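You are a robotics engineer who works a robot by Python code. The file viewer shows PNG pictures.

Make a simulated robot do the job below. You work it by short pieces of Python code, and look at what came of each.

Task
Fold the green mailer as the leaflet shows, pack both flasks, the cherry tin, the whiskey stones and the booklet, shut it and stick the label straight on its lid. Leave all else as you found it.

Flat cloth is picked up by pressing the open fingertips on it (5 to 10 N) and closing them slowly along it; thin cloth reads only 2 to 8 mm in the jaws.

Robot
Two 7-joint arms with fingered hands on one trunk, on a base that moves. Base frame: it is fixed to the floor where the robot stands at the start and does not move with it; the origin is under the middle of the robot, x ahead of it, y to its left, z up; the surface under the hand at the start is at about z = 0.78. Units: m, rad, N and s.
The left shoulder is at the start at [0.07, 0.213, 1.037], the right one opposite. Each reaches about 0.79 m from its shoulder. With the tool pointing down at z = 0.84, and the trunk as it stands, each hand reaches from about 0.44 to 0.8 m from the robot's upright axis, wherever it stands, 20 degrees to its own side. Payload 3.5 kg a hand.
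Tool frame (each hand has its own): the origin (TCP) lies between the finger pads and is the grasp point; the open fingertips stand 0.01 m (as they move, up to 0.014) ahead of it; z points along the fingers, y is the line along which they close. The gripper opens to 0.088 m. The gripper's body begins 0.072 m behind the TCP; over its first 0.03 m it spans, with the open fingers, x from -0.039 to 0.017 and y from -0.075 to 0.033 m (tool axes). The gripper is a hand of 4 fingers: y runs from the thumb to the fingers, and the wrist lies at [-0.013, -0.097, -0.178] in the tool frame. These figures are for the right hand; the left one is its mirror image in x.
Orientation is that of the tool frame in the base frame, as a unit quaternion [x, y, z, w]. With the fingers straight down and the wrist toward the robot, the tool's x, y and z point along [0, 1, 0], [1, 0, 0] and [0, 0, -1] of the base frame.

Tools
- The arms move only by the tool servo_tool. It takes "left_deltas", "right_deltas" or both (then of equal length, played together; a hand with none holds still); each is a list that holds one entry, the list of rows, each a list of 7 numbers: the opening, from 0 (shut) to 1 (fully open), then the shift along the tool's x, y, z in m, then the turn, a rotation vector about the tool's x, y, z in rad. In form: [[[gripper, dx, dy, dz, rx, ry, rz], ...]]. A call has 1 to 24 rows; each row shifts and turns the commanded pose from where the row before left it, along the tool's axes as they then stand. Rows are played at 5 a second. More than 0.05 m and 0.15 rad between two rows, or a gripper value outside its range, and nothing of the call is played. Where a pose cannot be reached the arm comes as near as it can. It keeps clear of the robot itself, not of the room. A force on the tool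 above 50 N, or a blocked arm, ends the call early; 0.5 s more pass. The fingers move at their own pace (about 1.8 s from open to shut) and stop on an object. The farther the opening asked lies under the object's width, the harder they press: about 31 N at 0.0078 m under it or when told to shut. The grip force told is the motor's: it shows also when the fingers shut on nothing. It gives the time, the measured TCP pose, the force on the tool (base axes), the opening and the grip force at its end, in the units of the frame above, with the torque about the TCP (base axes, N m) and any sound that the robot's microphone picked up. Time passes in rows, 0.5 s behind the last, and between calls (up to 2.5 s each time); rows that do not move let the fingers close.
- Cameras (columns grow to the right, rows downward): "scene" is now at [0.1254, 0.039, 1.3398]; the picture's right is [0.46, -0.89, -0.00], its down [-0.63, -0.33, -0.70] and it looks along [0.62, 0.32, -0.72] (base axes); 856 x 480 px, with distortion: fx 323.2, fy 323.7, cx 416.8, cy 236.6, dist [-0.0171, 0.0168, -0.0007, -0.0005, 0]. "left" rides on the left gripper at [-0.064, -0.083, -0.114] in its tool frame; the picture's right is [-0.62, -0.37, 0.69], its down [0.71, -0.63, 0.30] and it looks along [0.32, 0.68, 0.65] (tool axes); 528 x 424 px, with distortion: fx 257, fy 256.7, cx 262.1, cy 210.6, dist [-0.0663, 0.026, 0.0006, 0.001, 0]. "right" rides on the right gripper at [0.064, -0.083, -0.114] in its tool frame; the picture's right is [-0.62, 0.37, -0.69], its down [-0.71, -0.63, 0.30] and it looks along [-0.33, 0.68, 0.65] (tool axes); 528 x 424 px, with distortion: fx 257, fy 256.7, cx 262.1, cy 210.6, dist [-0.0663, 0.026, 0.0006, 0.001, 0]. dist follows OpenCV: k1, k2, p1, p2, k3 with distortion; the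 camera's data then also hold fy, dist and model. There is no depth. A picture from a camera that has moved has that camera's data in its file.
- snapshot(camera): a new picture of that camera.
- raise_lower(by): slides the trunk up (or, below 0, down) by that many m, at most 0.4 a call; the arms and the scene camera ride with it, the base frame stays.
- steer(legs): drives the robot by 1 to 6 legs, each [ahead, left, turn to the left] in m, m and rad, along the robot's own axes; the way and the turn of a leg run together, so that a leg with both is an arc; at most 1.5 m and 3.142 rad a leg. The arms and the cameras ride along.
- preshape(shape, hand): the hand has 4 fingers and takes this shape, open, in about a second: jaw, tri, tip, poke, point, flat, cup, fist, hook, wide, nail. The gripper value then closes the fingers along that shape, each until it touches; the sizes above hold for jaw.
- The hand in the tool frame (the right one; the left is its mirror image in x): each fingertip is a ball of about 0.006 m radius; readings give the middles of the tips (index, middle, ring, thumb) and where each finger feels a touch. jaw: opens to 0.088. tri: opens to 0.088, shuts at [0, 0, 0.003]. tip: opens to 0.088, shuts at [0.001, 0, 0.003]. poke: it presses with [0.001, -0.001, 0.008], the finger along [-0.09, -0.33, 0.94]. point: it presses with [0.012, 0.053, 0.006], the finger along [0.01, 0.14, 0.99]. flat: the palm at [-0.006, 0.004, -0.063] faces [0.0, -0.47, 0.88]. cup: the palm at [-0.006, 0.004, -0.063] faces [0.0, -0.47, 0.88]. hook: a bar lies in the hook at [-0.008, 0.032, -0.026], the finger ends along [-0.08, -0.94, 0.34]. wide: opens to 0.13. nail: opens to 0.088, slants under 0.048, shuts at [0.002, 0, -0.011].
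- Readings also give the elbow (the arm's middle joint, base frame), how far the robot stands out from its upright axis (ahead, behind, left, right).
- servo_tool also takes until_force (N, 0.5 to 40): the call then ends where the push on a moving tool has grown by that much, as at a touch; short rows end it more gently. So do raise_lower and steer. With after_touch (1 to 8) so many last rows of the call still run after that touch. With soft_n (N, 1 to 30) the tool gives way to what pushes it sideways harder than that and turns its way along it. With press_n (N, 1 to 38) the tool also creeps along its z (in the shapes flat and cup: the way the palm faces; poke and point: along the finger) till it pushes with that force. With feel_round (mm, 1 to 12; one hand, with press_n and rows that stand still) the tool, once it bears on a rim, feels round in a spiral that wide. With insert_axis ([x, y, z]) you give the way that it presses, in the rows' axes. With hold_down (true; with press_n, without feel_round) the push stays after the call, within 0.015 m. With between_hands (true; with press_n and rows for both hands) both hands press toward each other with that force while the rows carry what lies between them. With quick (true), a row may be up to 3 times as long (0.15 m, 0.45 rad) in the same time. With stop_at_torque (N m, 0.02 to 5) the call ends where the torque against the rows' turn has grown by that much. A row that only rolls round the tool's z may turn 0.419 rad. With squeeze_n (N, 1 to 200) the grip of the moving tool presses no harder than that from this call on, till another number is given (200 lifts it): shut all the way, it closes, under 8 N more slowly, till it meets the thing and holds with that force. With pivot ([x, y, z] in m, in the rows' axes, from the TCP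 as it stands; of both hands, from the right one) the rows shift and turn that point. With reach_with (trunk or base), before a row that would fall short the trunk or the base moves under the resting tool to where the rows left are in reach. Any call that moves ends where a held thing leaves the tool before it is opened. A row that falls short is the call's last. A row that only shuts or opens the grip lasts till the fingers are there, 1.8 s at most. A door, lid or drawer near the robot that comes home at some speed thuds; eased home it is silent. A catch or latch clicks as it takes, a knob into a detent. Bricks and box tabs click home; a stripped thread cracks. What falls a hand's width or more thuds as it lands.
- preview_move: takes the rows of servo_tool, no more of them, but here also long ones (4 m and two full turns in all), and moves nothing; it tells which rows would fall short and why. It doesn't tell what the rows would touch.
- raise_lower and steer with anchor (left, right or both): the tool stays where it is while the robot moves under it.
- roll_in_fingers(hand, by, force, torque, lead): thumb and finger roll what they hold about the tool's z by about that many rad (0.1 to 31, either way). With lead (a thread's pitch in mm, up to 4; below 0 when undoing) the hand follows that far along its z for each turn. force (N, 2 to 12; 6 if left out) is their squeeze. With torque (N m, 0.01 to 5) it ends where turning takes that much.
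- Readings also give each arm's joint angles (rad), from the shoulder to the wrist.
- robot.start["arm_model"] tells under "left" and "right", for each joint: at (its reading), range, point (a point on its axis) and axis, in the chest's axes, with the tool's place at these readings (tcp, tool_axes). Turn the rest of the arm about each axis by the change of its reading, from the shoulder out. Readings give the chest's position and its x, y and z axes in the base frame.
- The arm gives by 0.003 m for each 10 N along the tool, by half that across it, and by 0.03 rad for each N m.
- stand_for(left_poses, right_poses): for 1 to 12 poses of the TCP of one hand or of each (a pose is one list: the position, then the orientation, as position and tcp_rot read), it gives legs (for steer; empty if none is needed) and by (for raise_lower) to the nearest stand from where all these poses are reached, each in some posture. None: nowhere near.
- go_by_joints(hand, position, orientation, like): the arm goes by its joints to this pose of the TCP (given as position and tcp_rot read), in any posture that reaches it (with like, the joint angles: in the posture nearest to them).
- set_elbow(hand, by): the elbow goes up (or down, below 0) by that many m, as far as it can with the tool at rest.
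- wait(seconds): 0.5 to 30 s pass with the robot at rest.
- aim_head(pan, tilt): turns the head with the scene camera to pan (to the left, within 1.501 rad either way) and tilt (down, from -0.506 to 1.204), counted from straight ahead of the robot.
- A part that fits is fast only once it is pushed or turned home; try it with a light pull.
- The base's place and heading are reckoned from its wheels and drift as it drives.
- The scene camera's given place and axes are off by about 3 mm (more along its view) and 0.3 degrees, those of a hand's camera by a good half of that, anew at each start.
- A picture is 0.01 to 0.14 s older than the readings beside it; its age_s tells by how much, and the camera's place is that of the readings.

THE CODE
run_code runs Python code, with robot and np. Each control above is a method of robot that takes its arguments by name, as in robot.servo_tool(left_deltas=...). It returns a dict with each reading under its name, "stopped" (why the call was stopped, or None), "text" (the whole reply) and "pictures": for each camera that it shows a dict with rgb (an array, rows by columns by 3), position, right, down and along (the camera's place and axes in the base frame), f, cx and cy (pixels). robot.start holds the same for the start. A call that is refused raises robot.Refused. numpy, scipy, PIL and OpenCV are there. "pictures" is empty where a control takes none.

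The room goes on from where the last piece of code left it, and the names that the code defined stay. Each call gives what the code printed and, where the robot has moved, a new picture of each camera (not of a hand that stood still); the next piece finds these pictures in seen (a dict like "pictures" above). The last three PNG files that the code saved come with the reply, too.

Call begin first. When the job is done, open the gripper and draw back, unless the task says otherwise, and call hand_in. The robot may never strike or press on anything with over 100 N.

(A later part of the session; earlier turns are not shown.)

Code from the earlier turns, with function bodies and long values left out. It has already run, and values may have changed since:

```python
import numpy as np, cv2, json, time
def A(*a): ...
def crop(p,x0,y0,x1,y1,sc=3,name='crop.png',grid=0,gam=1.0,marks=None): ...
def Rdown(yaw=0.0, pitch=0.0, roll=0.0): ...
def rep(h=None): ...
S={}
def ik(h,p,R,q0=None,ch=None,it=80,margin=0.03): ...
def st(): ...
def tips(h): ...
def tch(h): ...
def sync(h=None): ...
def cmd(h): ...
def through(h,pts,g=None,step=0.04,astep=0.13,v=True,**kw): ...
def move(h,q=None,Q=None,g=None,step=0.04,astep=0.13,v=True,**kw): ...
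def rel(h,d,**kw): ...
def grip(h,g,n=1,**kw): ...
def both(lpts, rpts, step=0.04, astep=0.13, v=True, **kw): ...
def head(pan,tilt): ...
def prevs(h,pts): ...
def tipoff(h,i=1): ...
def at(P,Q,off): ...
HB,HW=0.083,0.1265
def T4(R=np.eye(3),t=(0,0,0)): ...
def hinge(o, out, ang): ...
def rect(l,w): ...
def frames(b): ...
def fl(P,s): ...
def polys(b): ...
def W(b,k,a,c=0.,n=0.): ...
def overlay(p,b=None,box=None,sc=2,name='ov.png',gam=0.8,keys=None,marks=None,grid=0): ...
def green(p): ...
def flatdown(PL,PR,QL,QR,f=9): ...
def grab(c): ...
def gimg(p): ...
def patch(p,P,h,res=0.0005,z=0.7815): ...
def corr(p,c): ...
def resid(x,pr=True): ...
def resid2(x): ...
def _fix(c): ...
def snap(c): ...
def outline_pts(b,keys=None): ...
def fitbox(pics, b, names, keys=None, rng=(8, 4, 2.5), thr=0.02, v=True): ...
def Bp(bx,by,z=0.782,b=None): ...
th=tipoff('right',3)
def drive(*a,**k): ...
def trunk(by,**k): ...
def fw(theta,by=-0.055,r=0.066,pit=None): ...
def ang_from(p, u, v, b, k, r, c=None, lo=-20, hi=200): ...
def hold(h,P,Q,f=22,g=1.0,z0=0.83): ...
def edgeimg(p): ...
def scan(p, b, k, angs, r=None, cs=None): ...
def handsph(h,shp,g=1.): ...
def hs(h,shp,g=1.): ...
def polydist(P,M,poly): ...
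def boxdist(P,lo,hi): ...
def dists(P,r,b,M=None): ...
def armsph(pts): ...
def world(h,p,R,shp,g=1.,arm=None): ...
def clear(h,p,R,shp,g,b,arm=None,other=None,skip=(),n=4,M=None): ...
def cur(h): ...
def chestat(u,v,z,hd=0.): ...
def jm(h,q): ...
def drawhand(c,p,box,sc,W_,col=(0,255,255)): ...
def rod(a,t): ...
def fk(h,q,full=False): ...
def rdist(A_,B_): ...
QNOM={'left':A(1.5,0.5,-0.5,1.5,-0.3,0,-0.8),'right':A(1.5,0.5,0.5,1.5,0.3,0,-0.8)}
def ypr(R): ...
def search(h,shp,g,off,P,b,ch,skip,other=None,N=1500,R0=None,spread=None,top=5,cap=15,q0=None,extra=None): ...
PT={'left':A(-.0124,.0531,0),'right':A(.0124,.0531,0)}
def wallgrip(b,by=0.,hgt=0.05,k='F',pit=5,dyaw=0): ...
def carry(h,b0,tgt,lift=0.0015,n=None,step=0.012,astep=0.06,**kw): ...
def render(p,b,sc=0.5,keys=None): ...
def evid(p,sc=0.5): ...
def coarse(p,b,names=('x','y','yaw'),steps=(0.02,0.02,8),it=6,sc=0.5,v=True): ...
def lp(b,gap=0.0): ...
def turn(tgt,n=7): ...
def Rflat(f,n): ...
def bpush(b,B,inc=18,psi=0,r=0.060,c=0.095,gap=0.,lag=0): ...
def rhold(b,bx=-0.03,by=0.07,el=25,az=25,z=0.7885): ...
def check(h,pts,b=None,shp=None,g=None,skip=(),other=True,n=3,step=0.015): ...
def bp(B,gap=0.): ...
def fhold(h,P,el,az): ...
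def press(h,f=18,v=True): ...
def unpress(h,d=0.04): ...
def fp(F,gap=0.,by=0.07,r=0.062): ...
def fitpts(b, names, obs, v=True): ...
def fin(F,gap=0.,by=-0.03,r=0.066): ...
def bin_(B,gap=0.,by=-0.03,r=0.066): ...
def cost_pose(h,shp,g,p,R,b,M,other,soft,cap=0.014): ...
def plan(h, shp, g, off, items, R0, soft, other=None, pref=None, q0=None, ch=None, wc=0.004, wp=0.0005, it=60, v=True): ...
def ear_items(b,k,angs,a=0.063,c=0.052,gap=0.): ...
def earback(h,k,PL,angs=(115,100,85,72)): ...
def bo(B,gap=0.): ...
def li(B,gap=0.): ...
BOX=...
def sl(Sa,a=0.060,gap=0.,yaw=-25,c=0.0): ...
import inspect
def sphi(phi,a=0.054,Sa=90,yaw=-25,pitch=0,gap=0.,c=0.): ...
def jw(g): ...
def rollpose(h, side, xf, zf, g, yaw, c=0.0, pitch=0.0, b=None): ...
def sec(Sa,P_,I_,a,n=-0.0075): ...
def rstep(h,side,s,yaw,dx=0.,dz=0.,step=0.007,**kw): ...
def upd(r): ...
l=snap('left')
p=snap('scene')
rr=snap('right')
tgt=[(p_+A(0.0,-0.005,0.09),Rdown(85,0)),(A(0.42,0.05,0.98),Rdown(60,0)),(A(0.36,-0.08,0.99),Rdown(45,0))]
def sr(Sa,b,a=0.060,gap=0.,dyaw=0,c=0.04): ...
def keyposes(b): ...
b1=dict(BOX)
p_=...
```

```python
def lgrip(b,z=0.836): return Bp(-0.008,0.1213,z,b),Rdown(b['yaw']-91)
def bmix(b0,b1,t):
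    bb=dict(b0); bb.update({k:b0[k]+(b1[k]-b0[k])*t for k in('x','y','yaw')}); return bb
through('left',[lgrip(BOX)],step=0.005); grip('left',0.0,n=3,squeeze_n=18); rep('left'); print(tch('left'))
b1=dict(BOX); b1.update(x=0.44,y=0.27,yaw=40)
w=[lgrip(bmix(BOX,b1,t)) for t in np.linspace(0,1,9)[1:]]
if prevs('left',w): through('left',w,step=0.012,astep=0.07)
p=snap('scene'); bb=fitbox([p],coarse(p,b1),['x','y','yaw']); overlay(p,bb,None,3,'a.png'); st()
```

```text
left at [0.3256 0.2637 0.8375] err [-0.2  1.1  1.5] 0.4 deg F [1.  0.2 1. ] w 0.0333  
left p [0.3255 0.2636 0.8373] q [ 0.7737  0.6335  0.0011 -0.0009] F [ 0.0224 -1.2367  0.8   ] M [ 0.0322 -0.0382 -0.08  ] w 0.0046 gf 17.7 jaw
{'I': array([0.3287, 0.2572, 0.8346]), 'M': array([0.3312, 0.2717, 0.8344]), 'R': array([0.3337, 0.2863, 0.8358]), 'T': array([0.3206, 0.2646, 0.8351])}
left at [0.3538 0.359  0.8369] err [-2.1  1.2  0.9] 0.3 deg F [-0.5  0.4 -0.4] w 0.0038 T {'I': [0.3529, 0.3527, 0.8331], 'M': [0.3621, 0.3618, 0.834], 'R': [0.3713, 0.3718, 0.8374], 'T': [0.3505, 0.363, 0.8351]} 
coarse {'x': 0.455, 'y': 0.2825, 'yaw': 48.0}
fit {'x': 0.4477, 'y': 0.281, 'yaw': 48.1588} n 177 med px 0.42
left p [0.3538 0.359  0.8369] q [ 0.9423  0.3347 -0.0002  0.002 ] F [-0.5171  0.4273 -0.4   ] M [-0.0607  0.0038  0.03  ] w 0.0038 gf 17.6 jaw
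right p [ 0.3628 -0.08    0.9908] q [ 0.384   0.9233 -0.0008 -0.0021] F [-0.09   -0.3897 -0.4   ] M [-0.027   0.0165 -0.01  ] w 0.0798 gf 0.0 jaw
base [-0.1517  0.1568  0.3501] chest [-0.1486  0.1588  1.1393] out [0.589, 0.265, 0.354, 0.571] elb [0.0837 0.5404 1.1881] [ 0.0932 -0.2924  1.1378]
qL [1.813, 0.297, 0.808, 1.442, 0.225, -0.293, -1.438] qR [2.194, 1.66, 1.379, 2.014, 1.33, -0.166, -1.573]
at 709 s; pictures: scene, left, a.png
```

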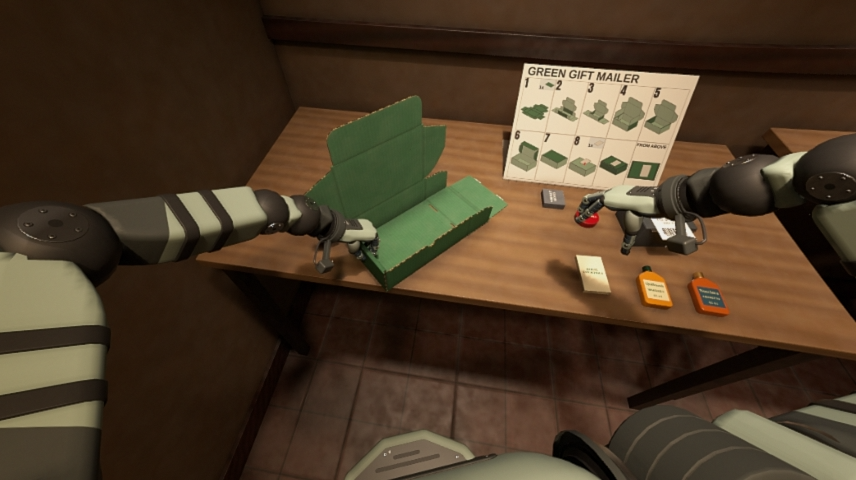

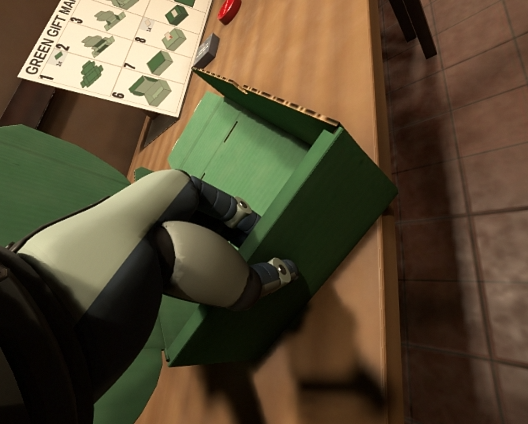

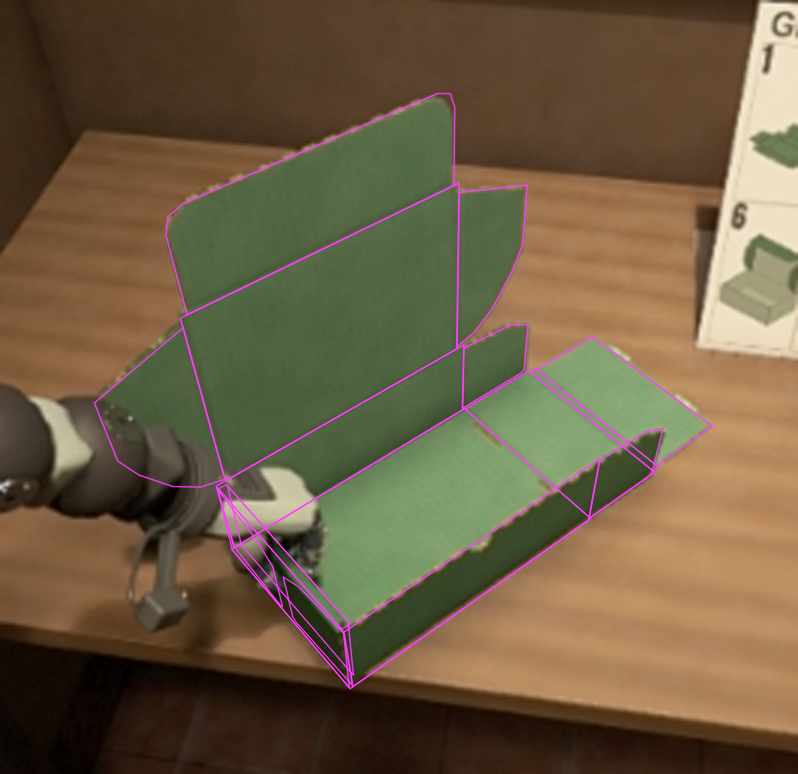

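```python
BOX.update(bb)
drive(-0.07,0.195,0.0,anchor='left'); head(0.1,0.9)
p=snap('scene'); bb=fitbox([p],coarse(p,BOX),['x','y','yaw']); overlay(p,bb,None,3,'a.png'); rep('left')
```

```text
left p [0.352  0.3591 0.8375] q [0.9432 0.3321 0.0007 0.0031] F [-0.2624 -0.2473 -0.5   ] M [ 0.012   0.0075 -0.03  ] w 0.0037 gf 18.1 jaw
right p [ 0.3312 -0.2028  0.9918] q [ 0.5369  0.8436  0.0001 -0.001 ] F [-1.5815  0.2625 -0.2   ] M [-0.027   0.0165  0.01  ] w 0.0798 gf 0.1 jaw
base [-0.073   0.1967  0.0031] chest [-0.0695  0.1964  1.145 ] out [0.473, 0.265, 0.512, 0.571] elb [0.1811 0.6346 1.2074] [ 0.0032 -0.3102  1.1405]
qL [2.002, 0.913, 0.634, 2.152, 0.288, 0.183, -1.466] qR [2.183, 1.665, 1.367, 2.014, 1.312, -0.159, -1.58]
coarse {'x': 0.4477, 'y': 0.2785, 'yaw': 48.1588}
fit {'x': 0.4472, 'y': 0.2802, 'yaw': 47.5065} n 188 med px 0.48
left p [0.3524 0.3593 0.8372] q [ 0.9432  0.3321 -0.0003  0.003 ] F [-1.709  -0.7344 -0.2   ] M [ 0.0337  0.0127 -0.01  ] w 0.0037 gf 17.9 jaw
at 718 s; pictures: scene, right, a.png
```

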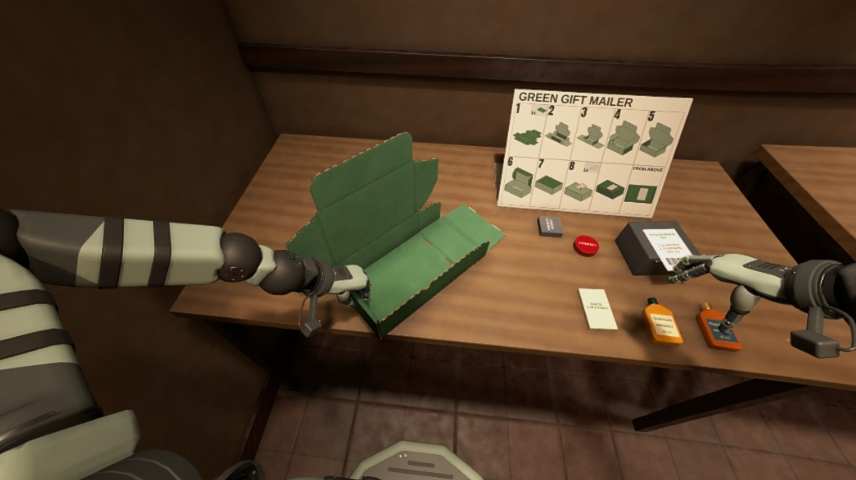

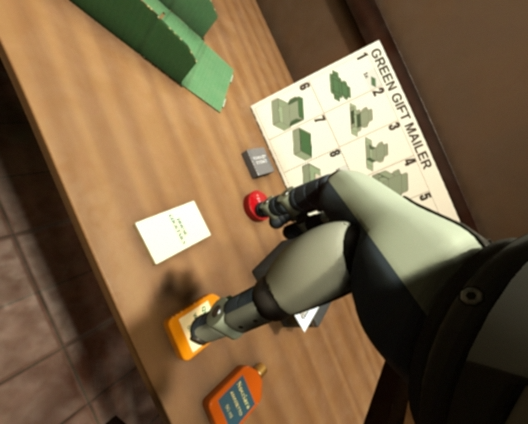

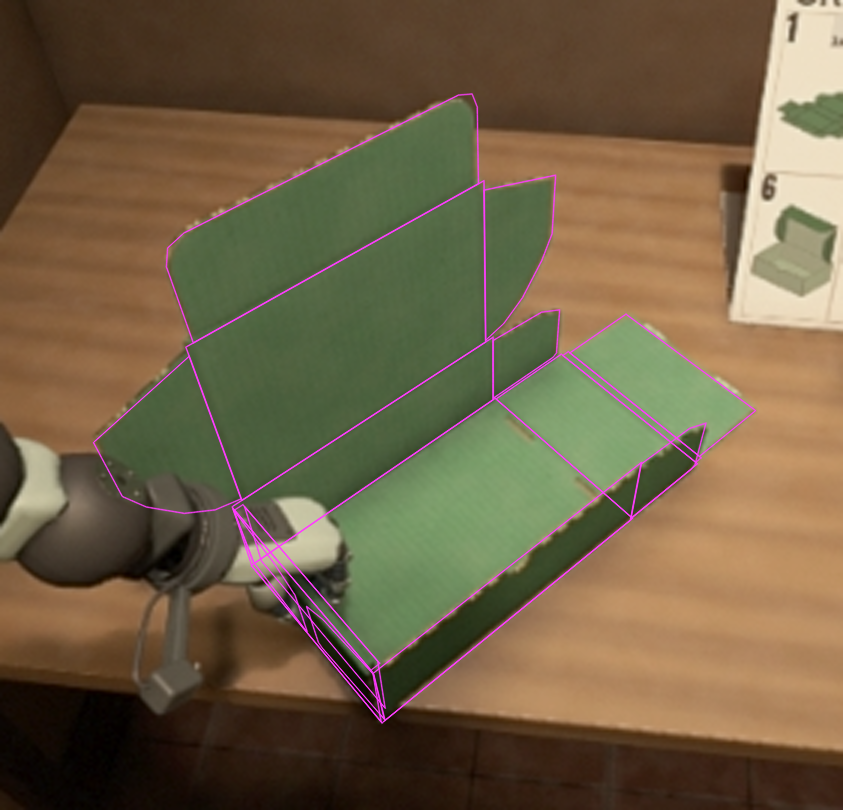

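```python
BOX.update(bb)
def lrot(b1,lag=8,n=8,**kw):
    y0=ypr(cmd('left')[1])[0]; w=[]; off=cmd('left')[0]-lgrip(BOX)[0]; off[2]=0
    for t in np.linspace(0,1,n+1)[1:]:
        bb=bmix(BOX,b1,t); w.append((lgrip(bb)[0]+off*(1-t),Rdown(y0+(b1['yaw']-91-lag-y0)*t)))
    bb=dict(b1); q,e,a,arm=ik('left',*w[-1]); print('elbow',arm[3],clear('left',*w[-1],'jaw',0.05,bb,arm,skip=[(k,['I3','M3','R3','T3','I2','M2','R2','T2']) for k in('SL','IL','FL','BL')]))
    if prevs('left',w): through('left',w,step=0.012,astep=0.07,**kw)
    p=snap('scene'); bb=fitbox([p],coarse(p,b1),['x','y','yaw']); overlay(p,bb,None,3,'a.png'); BOX.update(bb); print(S['stands out'],S['left_elbow'])
b1=dict(BOX); b1.update(x=0.44,y=0.285,yaw=12)
lrot(b1,squeeze_n=28)
```

```text
elbow [0.2171 0.5974 1.2081] [(8.6, 'IL', 'I1'), (14.9, 'SL', 'I1'), (21.6, 'FL', 'I1'), (32.2, 'BL', 'T1')]
left at [0.4074 0.4006 0.8369] err [ 0.4 -1.4  0.9] 0.2 deg F [-0.4 -1.   1.7] w 0.0018 T {'I': [0.4012, 0.3946, 0.8324], 'M': [0.417, 0.3977, 0.834], 'R': [0.4283, 0.4011, 0.8385], 'T': [0.4067, 0.406, 0.8355]} 
coarse {'x': 0.4525, 'y': 0.285, 'yaw': 18.0}
fit {'x': 0.4487, 'y': 0.2864, 'yaw': 18.338} n 190 med px 0.53
[0.537, 0.265, 0.477, 0.571] [0.2184 0.5988 1.2118]
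at 721 s; pictures: scene, left, a.png
```

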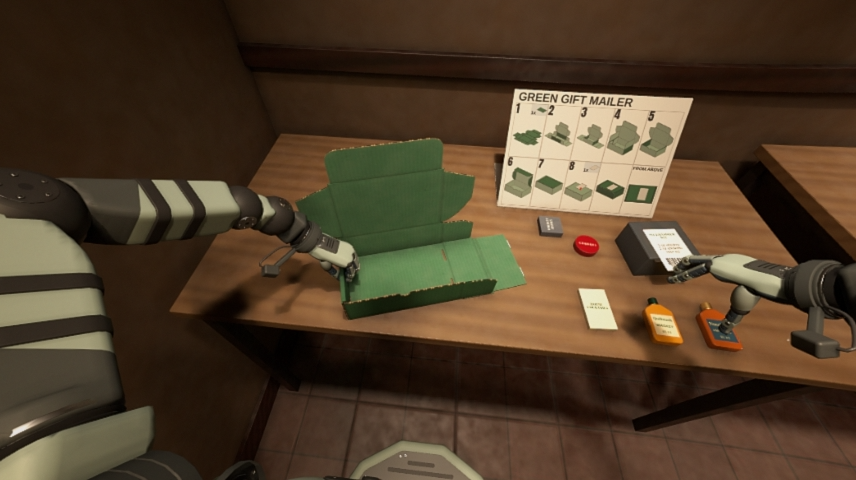

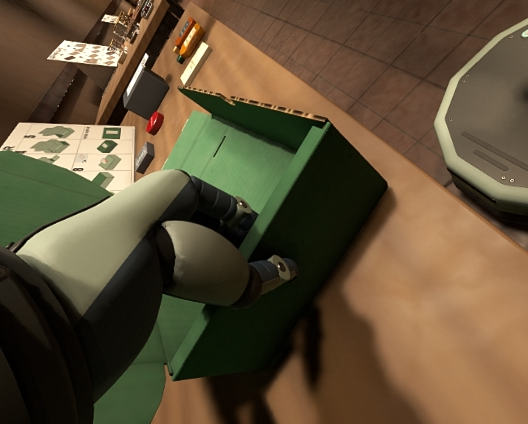

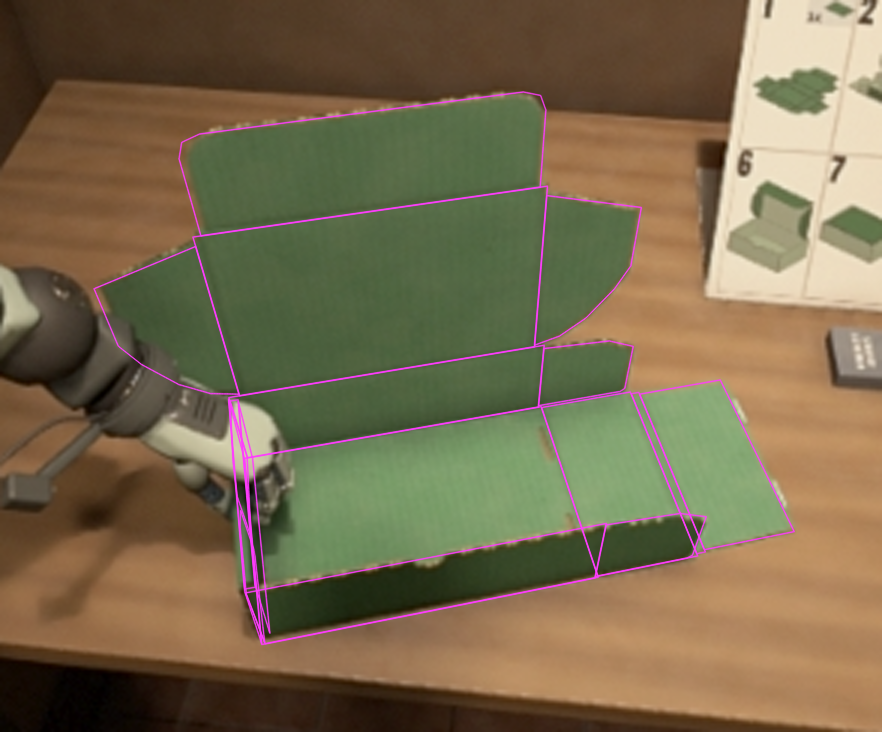

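```python
def rstr(b,gap=0.,z=0.825,g=0.4,by=-0.085):
    Q=Rdown(b['yaw']+8); return at(Bp(-HB+0.003+0.006+gap,by,z,b),Q,A(-0.002,jw(g)/2,0.003)),Q,g
p1,Q1,_=rstr(BOX,gap=0.012)
w=[(A(0.36,0.05,0.96),Rdown(28),0.4),(p1+A(0,0,0.07),Q1,0.4),(p1,Q1,0.4)]
check('right',w,g=0.4,n=4)
b1=dict(BOX); b1.update(x=0.418,y=0.27,yaw=-25)
for t in (0,0.5,1):
    bb=bmix(BOX,b1,t); pp,QQ,_=rstr(bb); q,e,a,arm=ik('right',pp,QQ); print(np.round(q,2),e,jm('right',q))
if prevs('right',w): through('right',w[:2]); through('right',w[2:],step=0.015)
p=snap('scene'); overlay(p,BOX,None,3,'a.png',marks=tips('right'))
```

```text
check right [(10.9, 'F', 'I3'), (21.6, 'FR', 'R3'), (36.8, 'base', 'I3'), (38.5, 'table', 'T3')] ik 0.000 [ 1.65  0.4   1.16  1.94  0.82  0.61 -0.64]
[ 1.71  0.39  1.09  2.    0.79  0.62 -0.58] 5.344702603211429e-06 (0.52, 4)
[ 1.75 -0.01  1.09  2.06  1.33  0.65  0.45] 5.224614356658015e-05 (0.14, 5)
[ 1.85 -0.37  1.06  1.93  1.44  0.31  1.04] 0.0020769712751799053 (0.03, 2)
right at [0.3944 0.1776 0.8954] err [ 0.1  0.2 -2.6] 0.3 deg F [-0.4 -0.6 -0.7] w 0.0356  
right at [0.3959 0.1761 0.8264] err [ 1.6 -1.3 -1.6] 0.3 deg F [-1.   0.3 -0.1] w 0.0356
at 726 s; pictures: scene, right, a.png
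```

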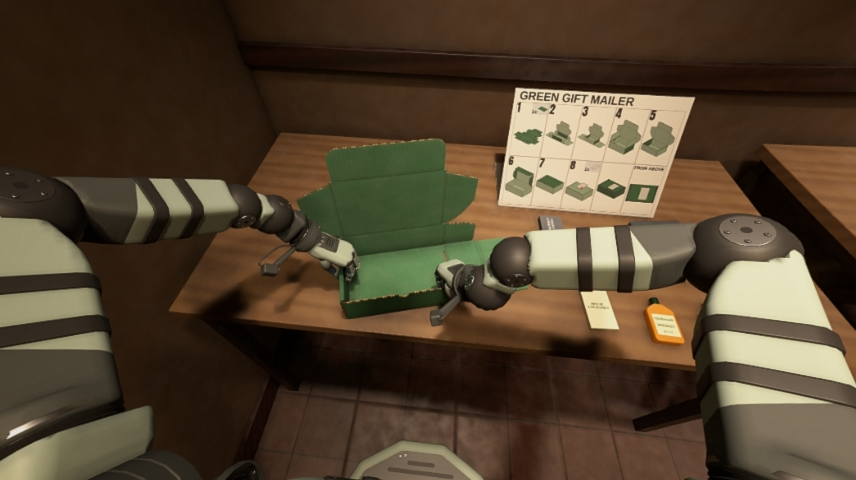

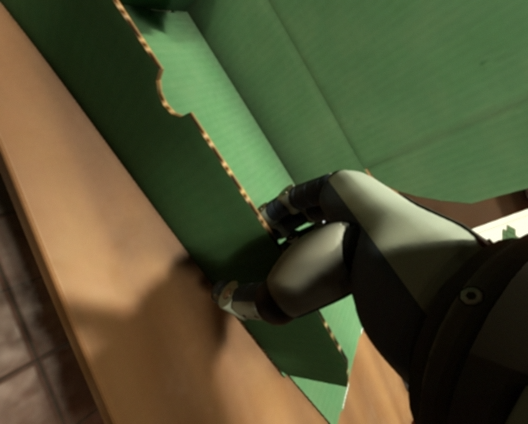

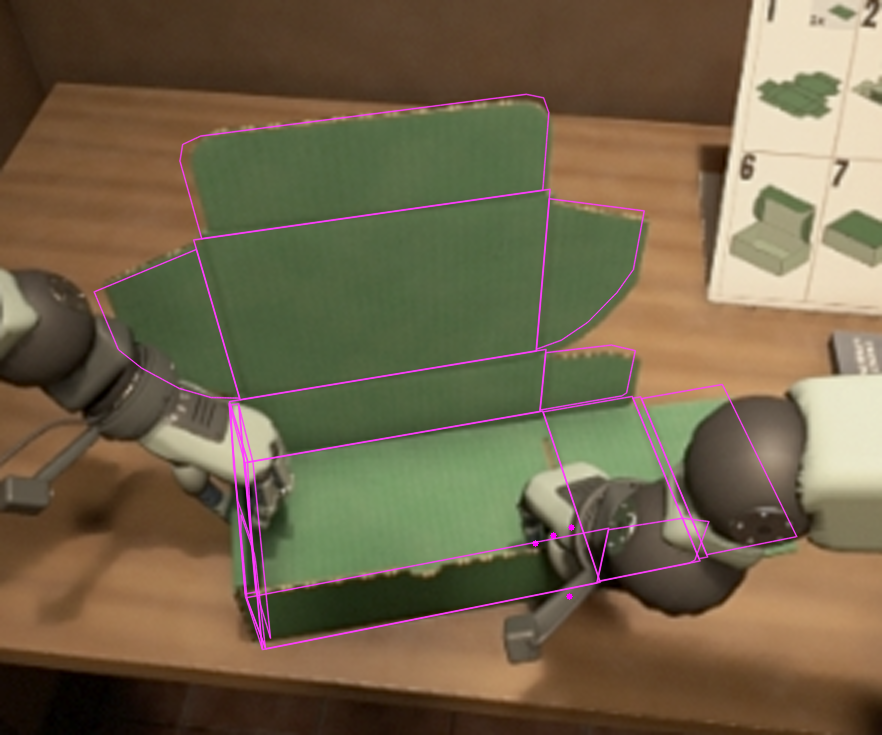

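```python
BOX.update(fitbox([p],BOX,['x','y','yaw']))
L=[];Rr=[]; y0=ypr(cmd('left')[1])[0]; off=cmd('left')[0]-lgrip(BOX)[0]; off[2]=0; print(off)
for t in np.linspace(0,1,11):
    bb=bmix(BOX,b1,t); L.append((lgrip(bb)[0]+off,Rdown(y0+(b1['yaw']-91-3-y0)*t)))
    Q=Rdown(26-14*t,8*t); Rr.append((at(Bp(-HB+0.009,-0.085,0.827,bb),Q,A(0.005,jw(0.45)/2,0.003)),Q,0.45))
    if t in(0,0.5,1): print(clear('right',*Rr[-1][:2],'jaw',0.45,bb,skip=[('F',['I3'])]))
if prevs('left',L) and prevs('right',Rr): both(L,Rr,step=0.008,astep=0.06,squeeze_n=14)
p=snap('scene'); bb=fitbox([p],coarse(p,b1),['x','y','yaw']); overlay(p,bb,None,3,'a.png'); BOX.update(bb); print(S['stands out'],S['left_elbow'])
```

```text
fit {'x': 0.4449, 'y': 0.2887, 'yaw': 16.0383} n 146 med px 0.43
[ 0.0032 -0.0011  0.    ]
[(3.2, 'F', 'M3'), (9.9, 'FR', 'R3'), (38.8, 'base', 'M3'), (40.7, 'table', 'T3')]
[(4.9, 'F', 'I2'), (15.8, 'FR', 'R3'), (37.3, 'table', 'T3'), (38.8, 'base', 'M3')]
[(3.2, 'F', 'I2'), (22.2, 'FR', 'R3'), (38.7, 'base', 'M3'), (40.9, 'table', 'M3')]
left at [0.4658 0.3835 0.8359] err [ 0.6  1.3 -0.1] 0.2 deg F [0.3 1.  2.4] w 0.0033 T {'I': [0.4616, 0.3817, 0.8331], 'M': [0.4723, 0.3764, 0.8326], 'R': [0.4854, 0.3706, 0.836], 'T': [0.4704, 0.3893, 0.8328]} 
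right at [0.2902 0.2148 0.8266] err [-0.2  0.9  0.3] 0.3 deg F [ 0.5 -0.2  0.3] w 0.0393 T {'I': [0.31, 0.2273, 0.8265]} 
coarse {'x': 0.423, 'y': 0.2706, 'yaw': -25.5}
fit {'x': 0.4185, 'y': 0.2686, 'yaw': -25.224} n 148 med px 0.65
[0.65, 0.265, 0.371, 0.279] [0.2769 0.5005 1.1808]
at 732 s; pictures: scene, right, left, a.png
```

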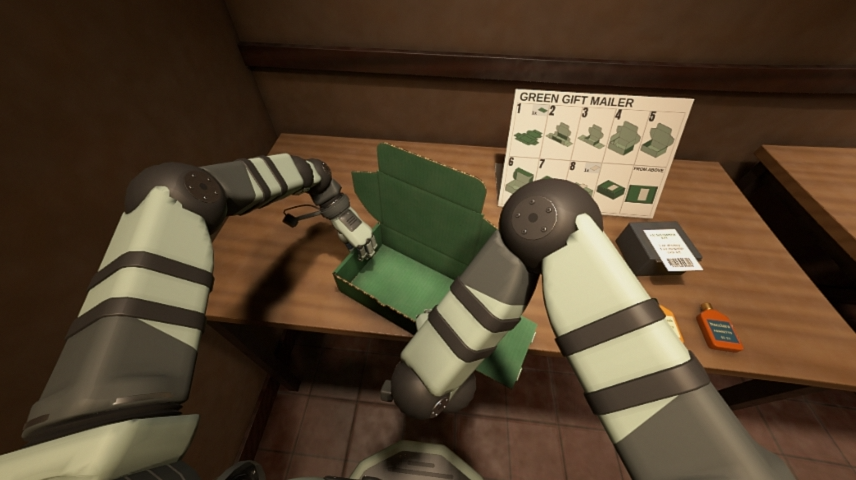

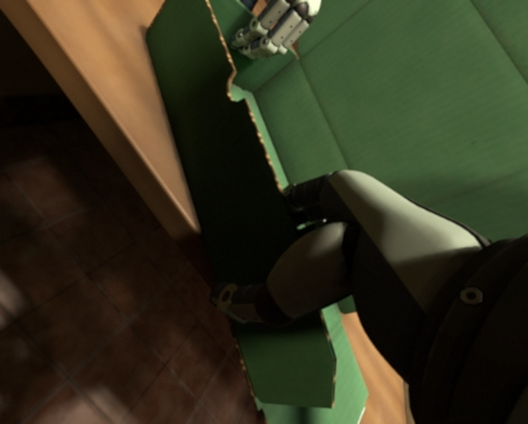

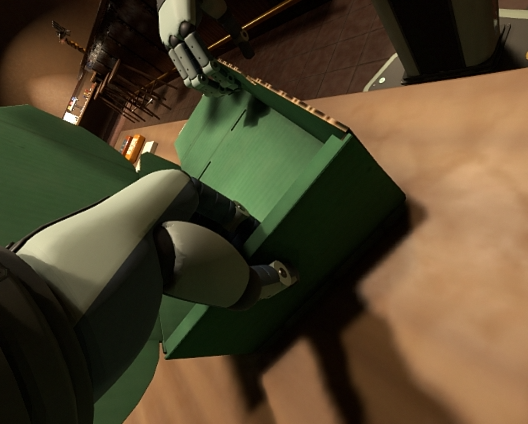

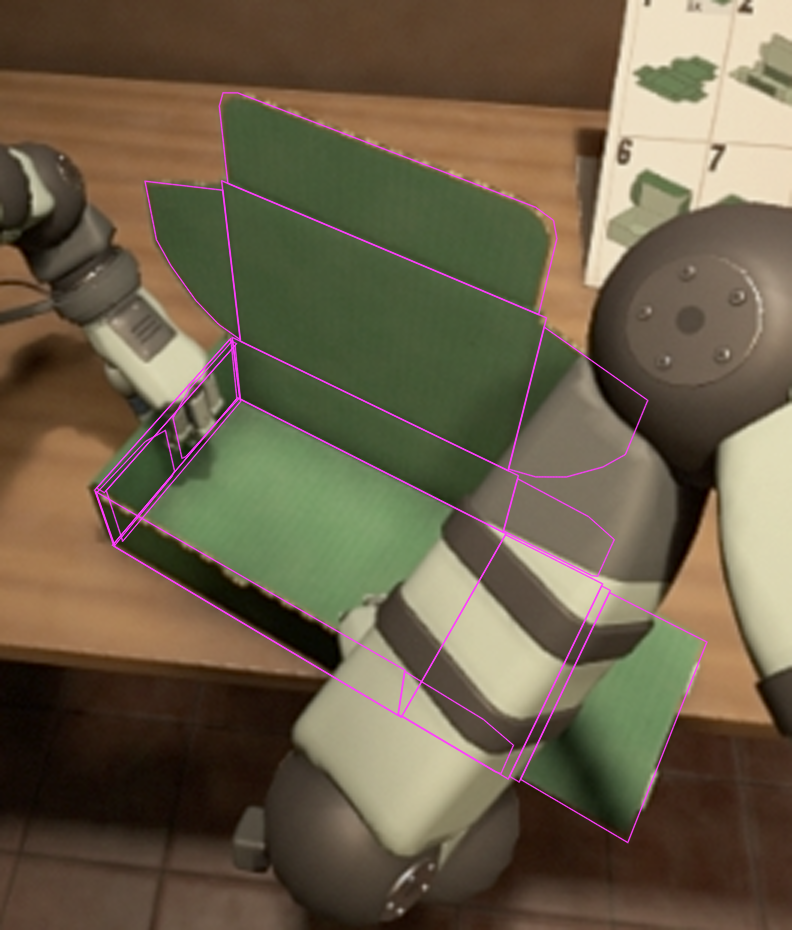

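```python
grip('left',0.4,n=3); rel('left',[0,0,0.07],step=0.015)
p_,Q=cmd('right'); w=[(p_+A(0.008,-0.004,0.005),Q),(p_+A(0.012,-0.01,0.07),Q),(A(0.32,0.05,0.93),Rdown(40,5)),(A(0.34,-0.10,0.95),Rdown(55,5))]
check('right',w,skip=[('F',['I3'])])
if prevs('right',w): through('right',w[:2],step=0.015); through('right',w[2:])
p=snap('scene'); l=snap('left'); rr=snap('right'); bb=fitbox([p,l,rr],BOX,['x','y','yaw','F','B','SL']); overlay(p,bb,None,3,'a.png'); overlay(l,bb,(0,0,528,424),2,'b.png');overlay(rr,bb,(0,0,528,424),2,'c.png'); st()
```

```text
left at [0.4668 0.3822 0.9049] err [ 1.6 -0.  -1.1] 0.2 deg F [-0.7 -0.4 -0.1] w 0.0341  
check right [(11.3, 'F', 'I2'), (12.3, 'FR', 'T3'), (40.8, 'LR', 'R1')] ik 0.008 [ 0.78  1.5   2.54  2.06  1.05 -0.31 -1.87]
right hand would fall short: row 3 (row 3: joint 4 at its end (1 is at the shoulder); short by 0.08 m and 0.244 rad; another posture of the arm reaches the last pose; with reach_with the robot looks for a place from which the rows are in reach)
fit {'x': 0.4197, 'y': 0.2684, 'yaw': -24.7665, 'F': 90.1339, 'B': 89.9801, 'SL': 87.539} n 326 med px 0.73
left p [0.4668 0.3822 0.9049] q [ 0.9682 -0.2502  0.0011 -0.0009] F [-0.7196 -0.4497 -0.1   ] M [0.0412 0.0007 0.02  ] w 0.0341 gf 0.0 jaw
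right p [0.2902 0.2147 0.8264] q [0.6287 0.7747 0.0548 0.0405] F [ 0.9595  0.5995 -0.6   ] M [-0.0045 -0.0195 -0.01  ] w 0.0393 gf 0.1 jaw
base [-0.0731  0.1967  0.0031] chest [-0.068   0.1984  1.1448] out [0.648, 0.265, 0.379, 0.279] elb [0.2658 0.5065 1.2287] [0.2668 0.102  1.2075]
qL [1.962, 0.37, 0.485, 1.127, 0.143, -1.25, -2.239] qR [1.864, -0.328, 0.913, 2.22, 1.389, 0.78, 0.901]
at 735 s; pictures: scene, left, a.png, b.png, c.png
```

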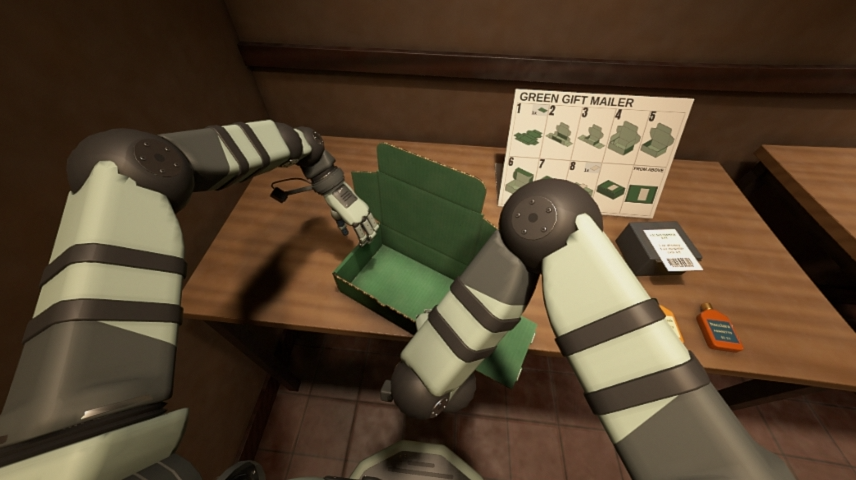

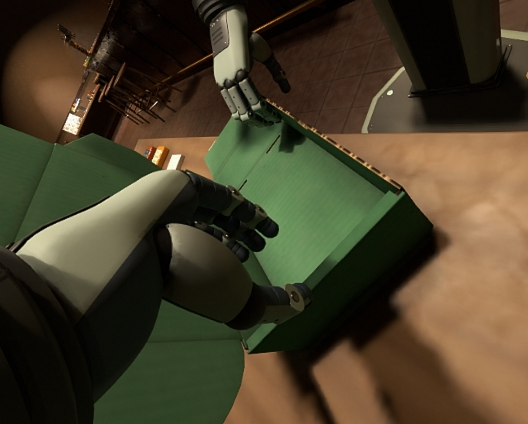

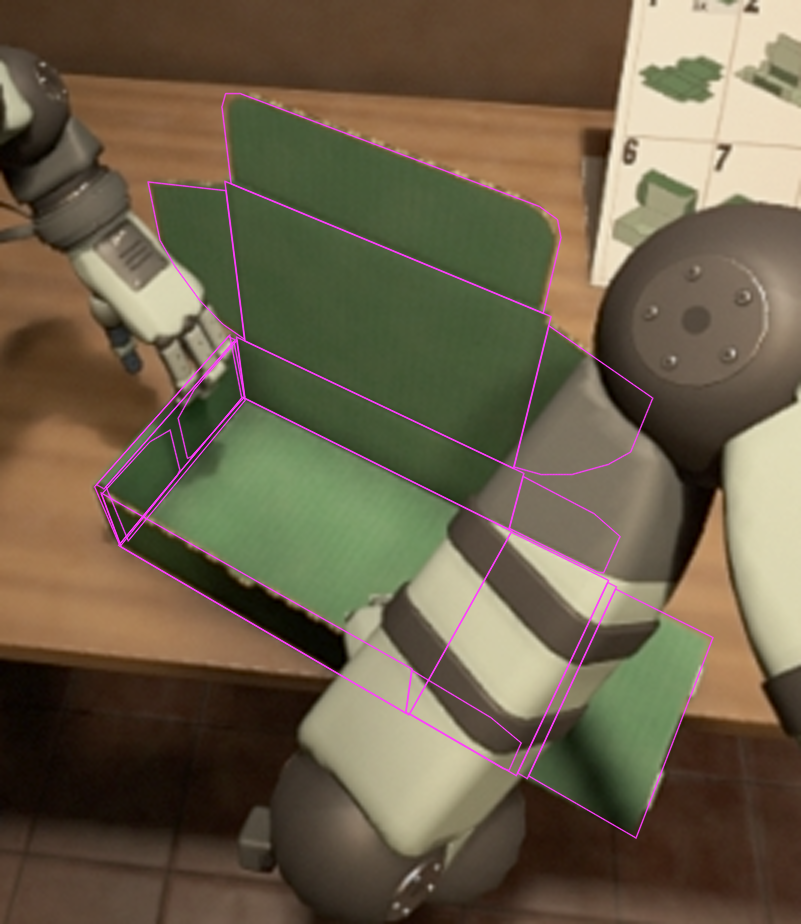

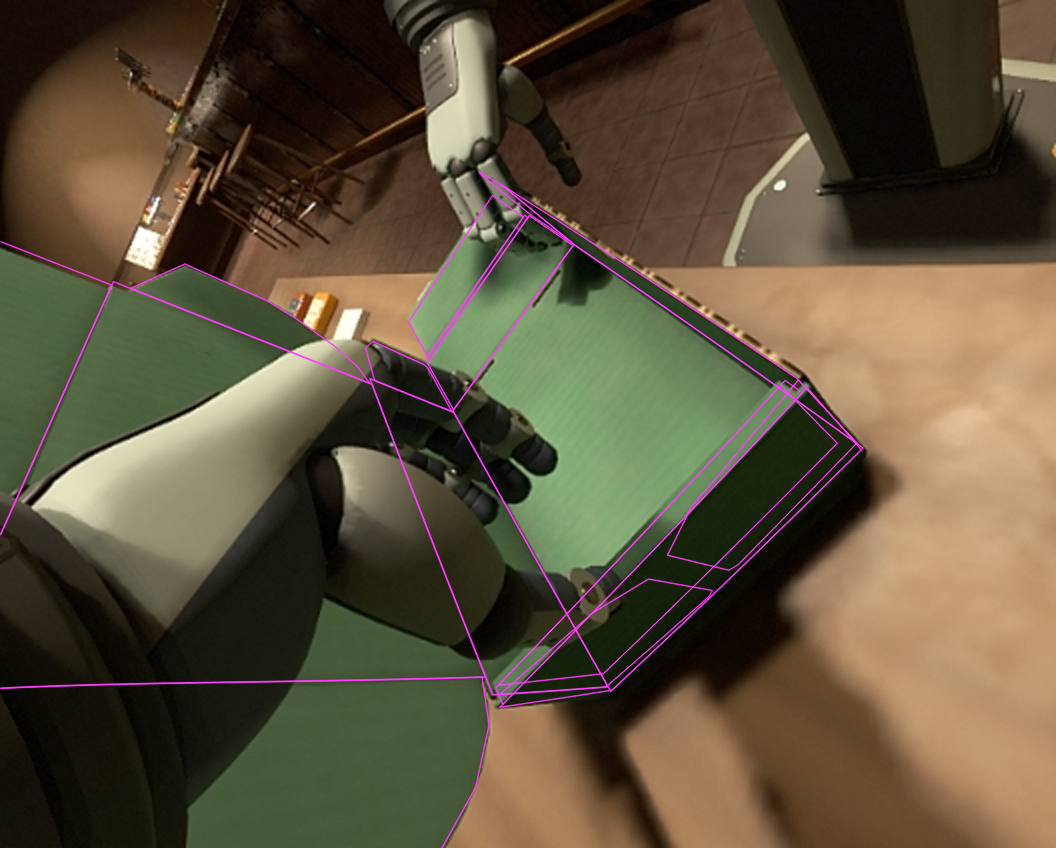

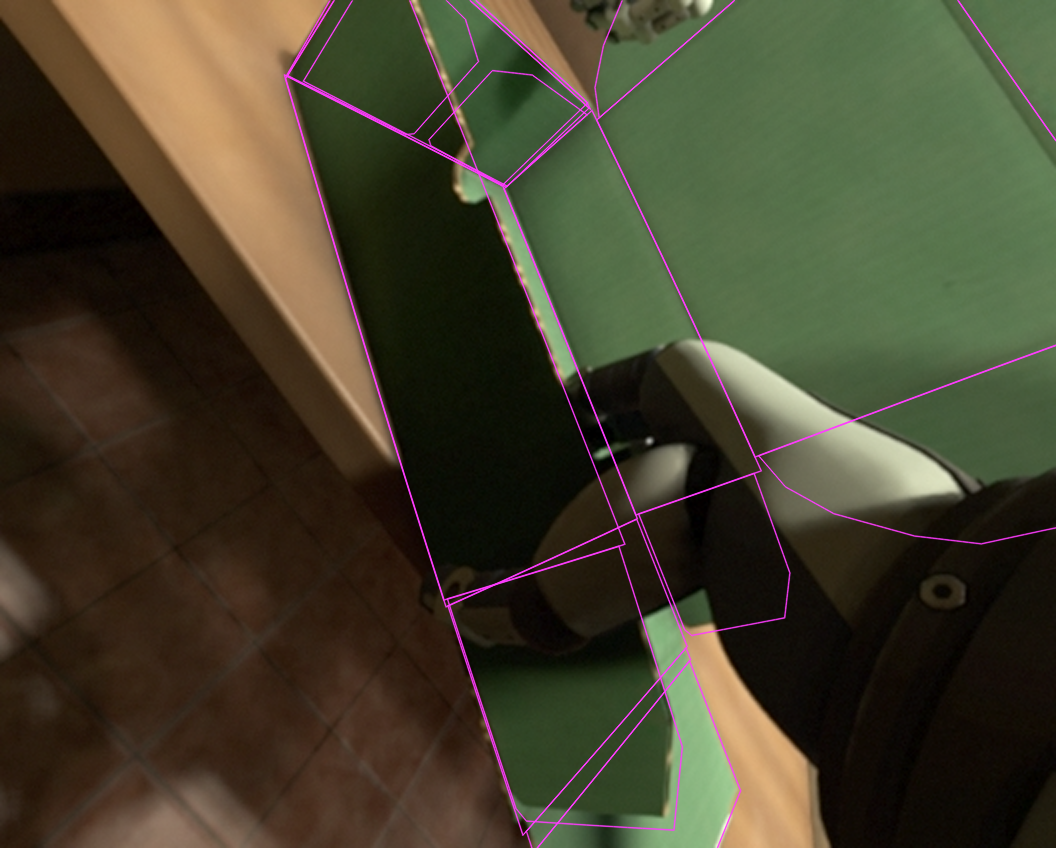

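```python
BOX.update(bb)
p_,Q=cmd('right'); move('right',p_+A(0.008,-0.004,0.003),step=0.01)
trunk(0.065); rep()
b=dict(BOX)
for (u,v,hd) in [(-0.12,0.2,0),(-0.12,0.2,-0.15),(-0.16,0.2,-0.15),(-0.16,0.15,0),(-0.16,0.1,0),(-0.14,0.21,-0.3)]:
    for z in (1.13,1.2):
        ch=chestat(u,v,z,hd); o=[]
        K=keyposes(b)[1:]+[('FR0','right',at(W(b,'FR',0.063,-0.052,-0.007),Rdown(50,10),PT['right']),Rdown(50,10)),('BR0','right',at(W(b,'BR',0.063,0.052,-0.007),Rdown(70,30),PT['right']),Rdown(70,30))]
        for n,h,p_,Q in K:
            q,e,a,arm=ik(h,p_,Q,QNOM[h],ch,it=60); o.append('%s %s'%(n,'X%.0f'%((e+.1*a)*1000) if e+.1*a>0.002 else '%.2f/%d'%jm(h,q)))
        print((u,v,hd,z),' | '.join(o))
```

```text
right at [0.2989 0.21   0.8295] err [0.5 0.1 0.2] 0.4 deg F [-0.2 -1.  -0.2] w 0.0394  
left p [0.4656 0.3804 0.9697] q [ 0.9682 -0.2503  0.0001 -0.001 ] F [0.1199 0.0749 0.1   ] M [0.0217 0.0052 0.01  ] w 0.0341 gf 0.1 jaw
right p [0.2998 0.2109 0.8941] q [0.6286 0.7747 0.0546 0.0414] F [ 1.2892 -0.195   0.2   ] M [-0.012  -0.0075  0.01  ] w 0.0394 gf 0.1 jaw
(-0.12, 0.2, 0, 1.13) Lanch 0.38/2 | hook0 0.54/4 | hook45 0.32/4 | hook90 0.57/4 | roll0 0.55/4 | roll1 0.76/2 | FR0 0.09/4 | BR0 0.86/5
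(-0.12, 0.2, 0, 1.2) Lanch 0.40/2 | hook0 0.74/5 | hook45 0.44/4 | hook90 0.62/4 | roll0 0.62/4 | roll1 0.70/2 | FR0 0.26/4 | BR0 0.72/5
(-0.12, 0.2, -0.15, 1.13) Lanch 0.52/2 | hook0 0.65/4 | hook45 0.44/4 | hook90 0.60/2 | roll0 0.70/4 | roll1 0.57/2 | FR0 0.19/4 | BR0 0.90/5
(-0.12, 0.2, -0.15, 1.2) Lanch 0.55/2 | hook0 0.82/5 | hook45 0.56/4 | hook90 0.55/2 | roll0 0.70/2 | roll1 0.51/2 | FR0 0.36/4 | BR0 0.75/4
(-0.16, 0.2, -0.15, 1.13) Lanch 0.53/2 | hook0 0.80/4 | hook45 0.61/4 | hook90 0.55/2 | roll0 0.69/2 | roll1 0.51/2 | FR0 0.33/4 | BR0 0.77/4
(-0.16, 0.2, -0.15, 1.2) Lanch 0.56/2 | hook0 0.84/5 | hook45 0.73/4 | hook90 0.51/2 | roll0 0.65/2 | roll1 0.46/2 | FR0 0.49/4 | BR0 0.21/4
(-0.16, 0.15, 0, 1.13) Lanch 0.49/2 | hook0 0.65/4 | hook45 0.48/4 | hook90 0.61/2 | roll0 0.77/2 | roll1 0.59/2 | FR0 0.23/4 | BR0 0.89/5
(-0.16, 0.15, 0, 1.2) Lanch 0.51/2 | hook0 0.79/5 | hook45 0.60/4 | hook90 0.57/2 | roll0 0.73/2 | roll1 0.54/2 | FR0 0.39/4 | BR0 0.77/4
(-0.16, 0.1, 0, 1.13) Lanch 0.59/2 | hook0 0.65/4 | hook45 0.51/4 | hook90 0.48/2 | roll0 0.65/2 | roll1 0.47/2 | FR0 0.28/4 | BR0 0.92/5
(-0.16, 0.1, 0, 1.2) Lanch 0.61/2 | hook0 0.82/5 | hook45 0.63/4 | hook90 0.44/2 | roll0 0.61/2 | roll1 0.41/2 | FR0 0.44/4 | BR0 0.82/5
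(-0.14, 0.21, -0.3, 1.13) Lanch 0.66/2 | hook0 0.86/4 | hook45 0.67/4 | hook90 0.41/2 | roll0 0.55/2 | roll1 0.37/2 | FR0 0.38/4 | BR0 0.61/4
(-0.14, 0.21, -0.3, 1.2) Lanch 0.70/2 | hook0 0.81/2 | hook45 0.77/2 | hook90 0.37/2 | roll0 0.51/2 | roll1 0.31/2 | FR0 0.53/4 | BR0 X9
at 738 s; pictures: scene, right, left
```

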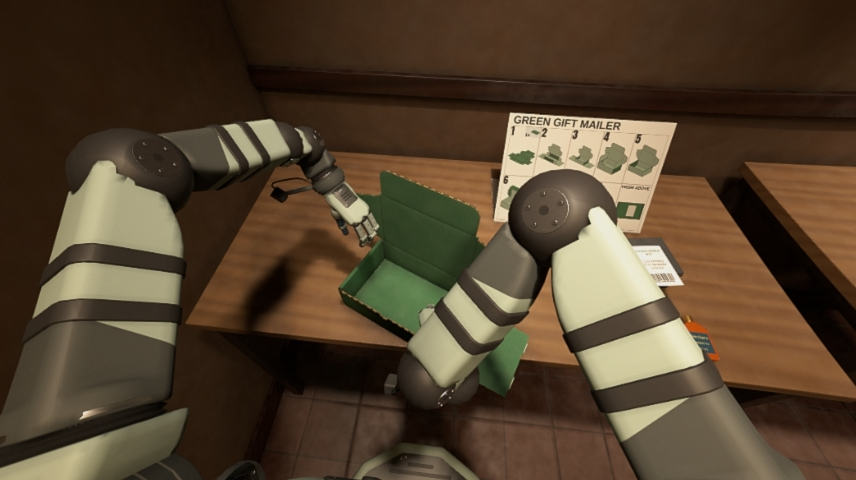

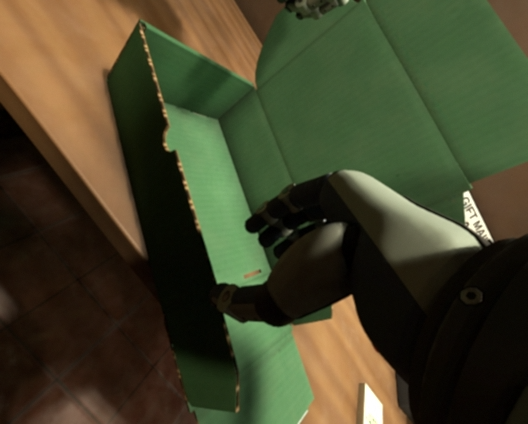

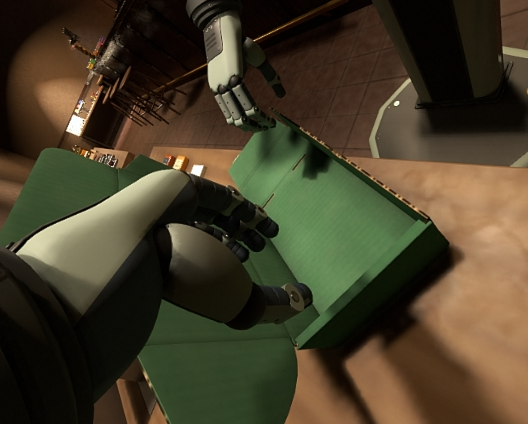

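```python
drive(-0.15,0.17,-0.05); head(0.12,0.9)
w=[(A(0.25,0.02,0.95),Rdown(30,5)),(A(0.30,-0.10,0.97),Rdown(50,5))]
check('right',w)
if prevs('right',w): through('right',w)
p=snap('scene'); l=snap('left'); rr=snap('right'); bb=fitbox([p,l,rr],BOX,['x','y','yaw','F','B','SL']); BOX.update(bb); overlay(p,bb,None,3,'a.png')
Qa=Rdown(BOX['yaw']-12,0); pa=Bp(0.002,0.062,0.802)
w=[(pa+A(-0.01,0,0.12),Qa,0.9),(pa,Qa,0.9)]
check('left',w,g=0.9,n=5); print(prevs('left',w))
```

```text
left p [0.3988 0.3271 0.97  ] q [ 0.961  -0.2766  0.001   0.0001] F [ 0.3073  0.4422 -0.5   ] M [-0.0075  0.012   0.01  ] w 0.0341 gf 0.1 jaw
right p [0.2229 0.1644 0.8931] q [0.6491 0.7576 0.0535 0.0433] F [-0.09   -0.3897  0.1   ] M [-0.0195  0.0045  0.02  ] w 0.0394 gf 0.0 jaw
base [-0.1491  0.1696 -0.0499] chest [-0.1435  0.1729  1.2078] out [0.649, 0.265, 0.379, 0.278] elb [0.2054 0.4594 1.2917] [0.1825 0.0496 1.2792]
qL [1.96, 0.37, 0.494, 1.124, 0.164, -1.253, -2.251] qR [1.908, -0.304, 0.895, 2.225, 1.314, 0.777, 0.843]
check right [(41.8, 'FR', 'M3'), (58.3, 'F', 'I3'), (112.0, 'SR', 'M3')] ik 0.000 [ 2.26  1.19  0.61  2.    0.46 -0.21 -1.67]
right at [ 0.2987 -0.0984  0.9707] err [-1.3  1.6  0.7] 0.3 deg F [-0.3 -0.2 -0.1] w 0.0394  
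fit {'x': 0.4203, 'y': 0.2715, 'yaw': -25.0811, 'F': 92.0134, 'B': 89.7648, 'SL': 89.5914} n 462 med px 0.72
check left [(10.8, 'base', 'M3'), (13.0, 'table', 'M3'), (17.5, 'B', 'R1'), (19.6, 'L', 'R1'), (25.8, 'F', 'T3')] ik 0.000 [ 1.55  0.58  0.81  1.32  0.18 -0.   -1.31]
True
at 746 s; pictures: scene, right, left, a.png
```

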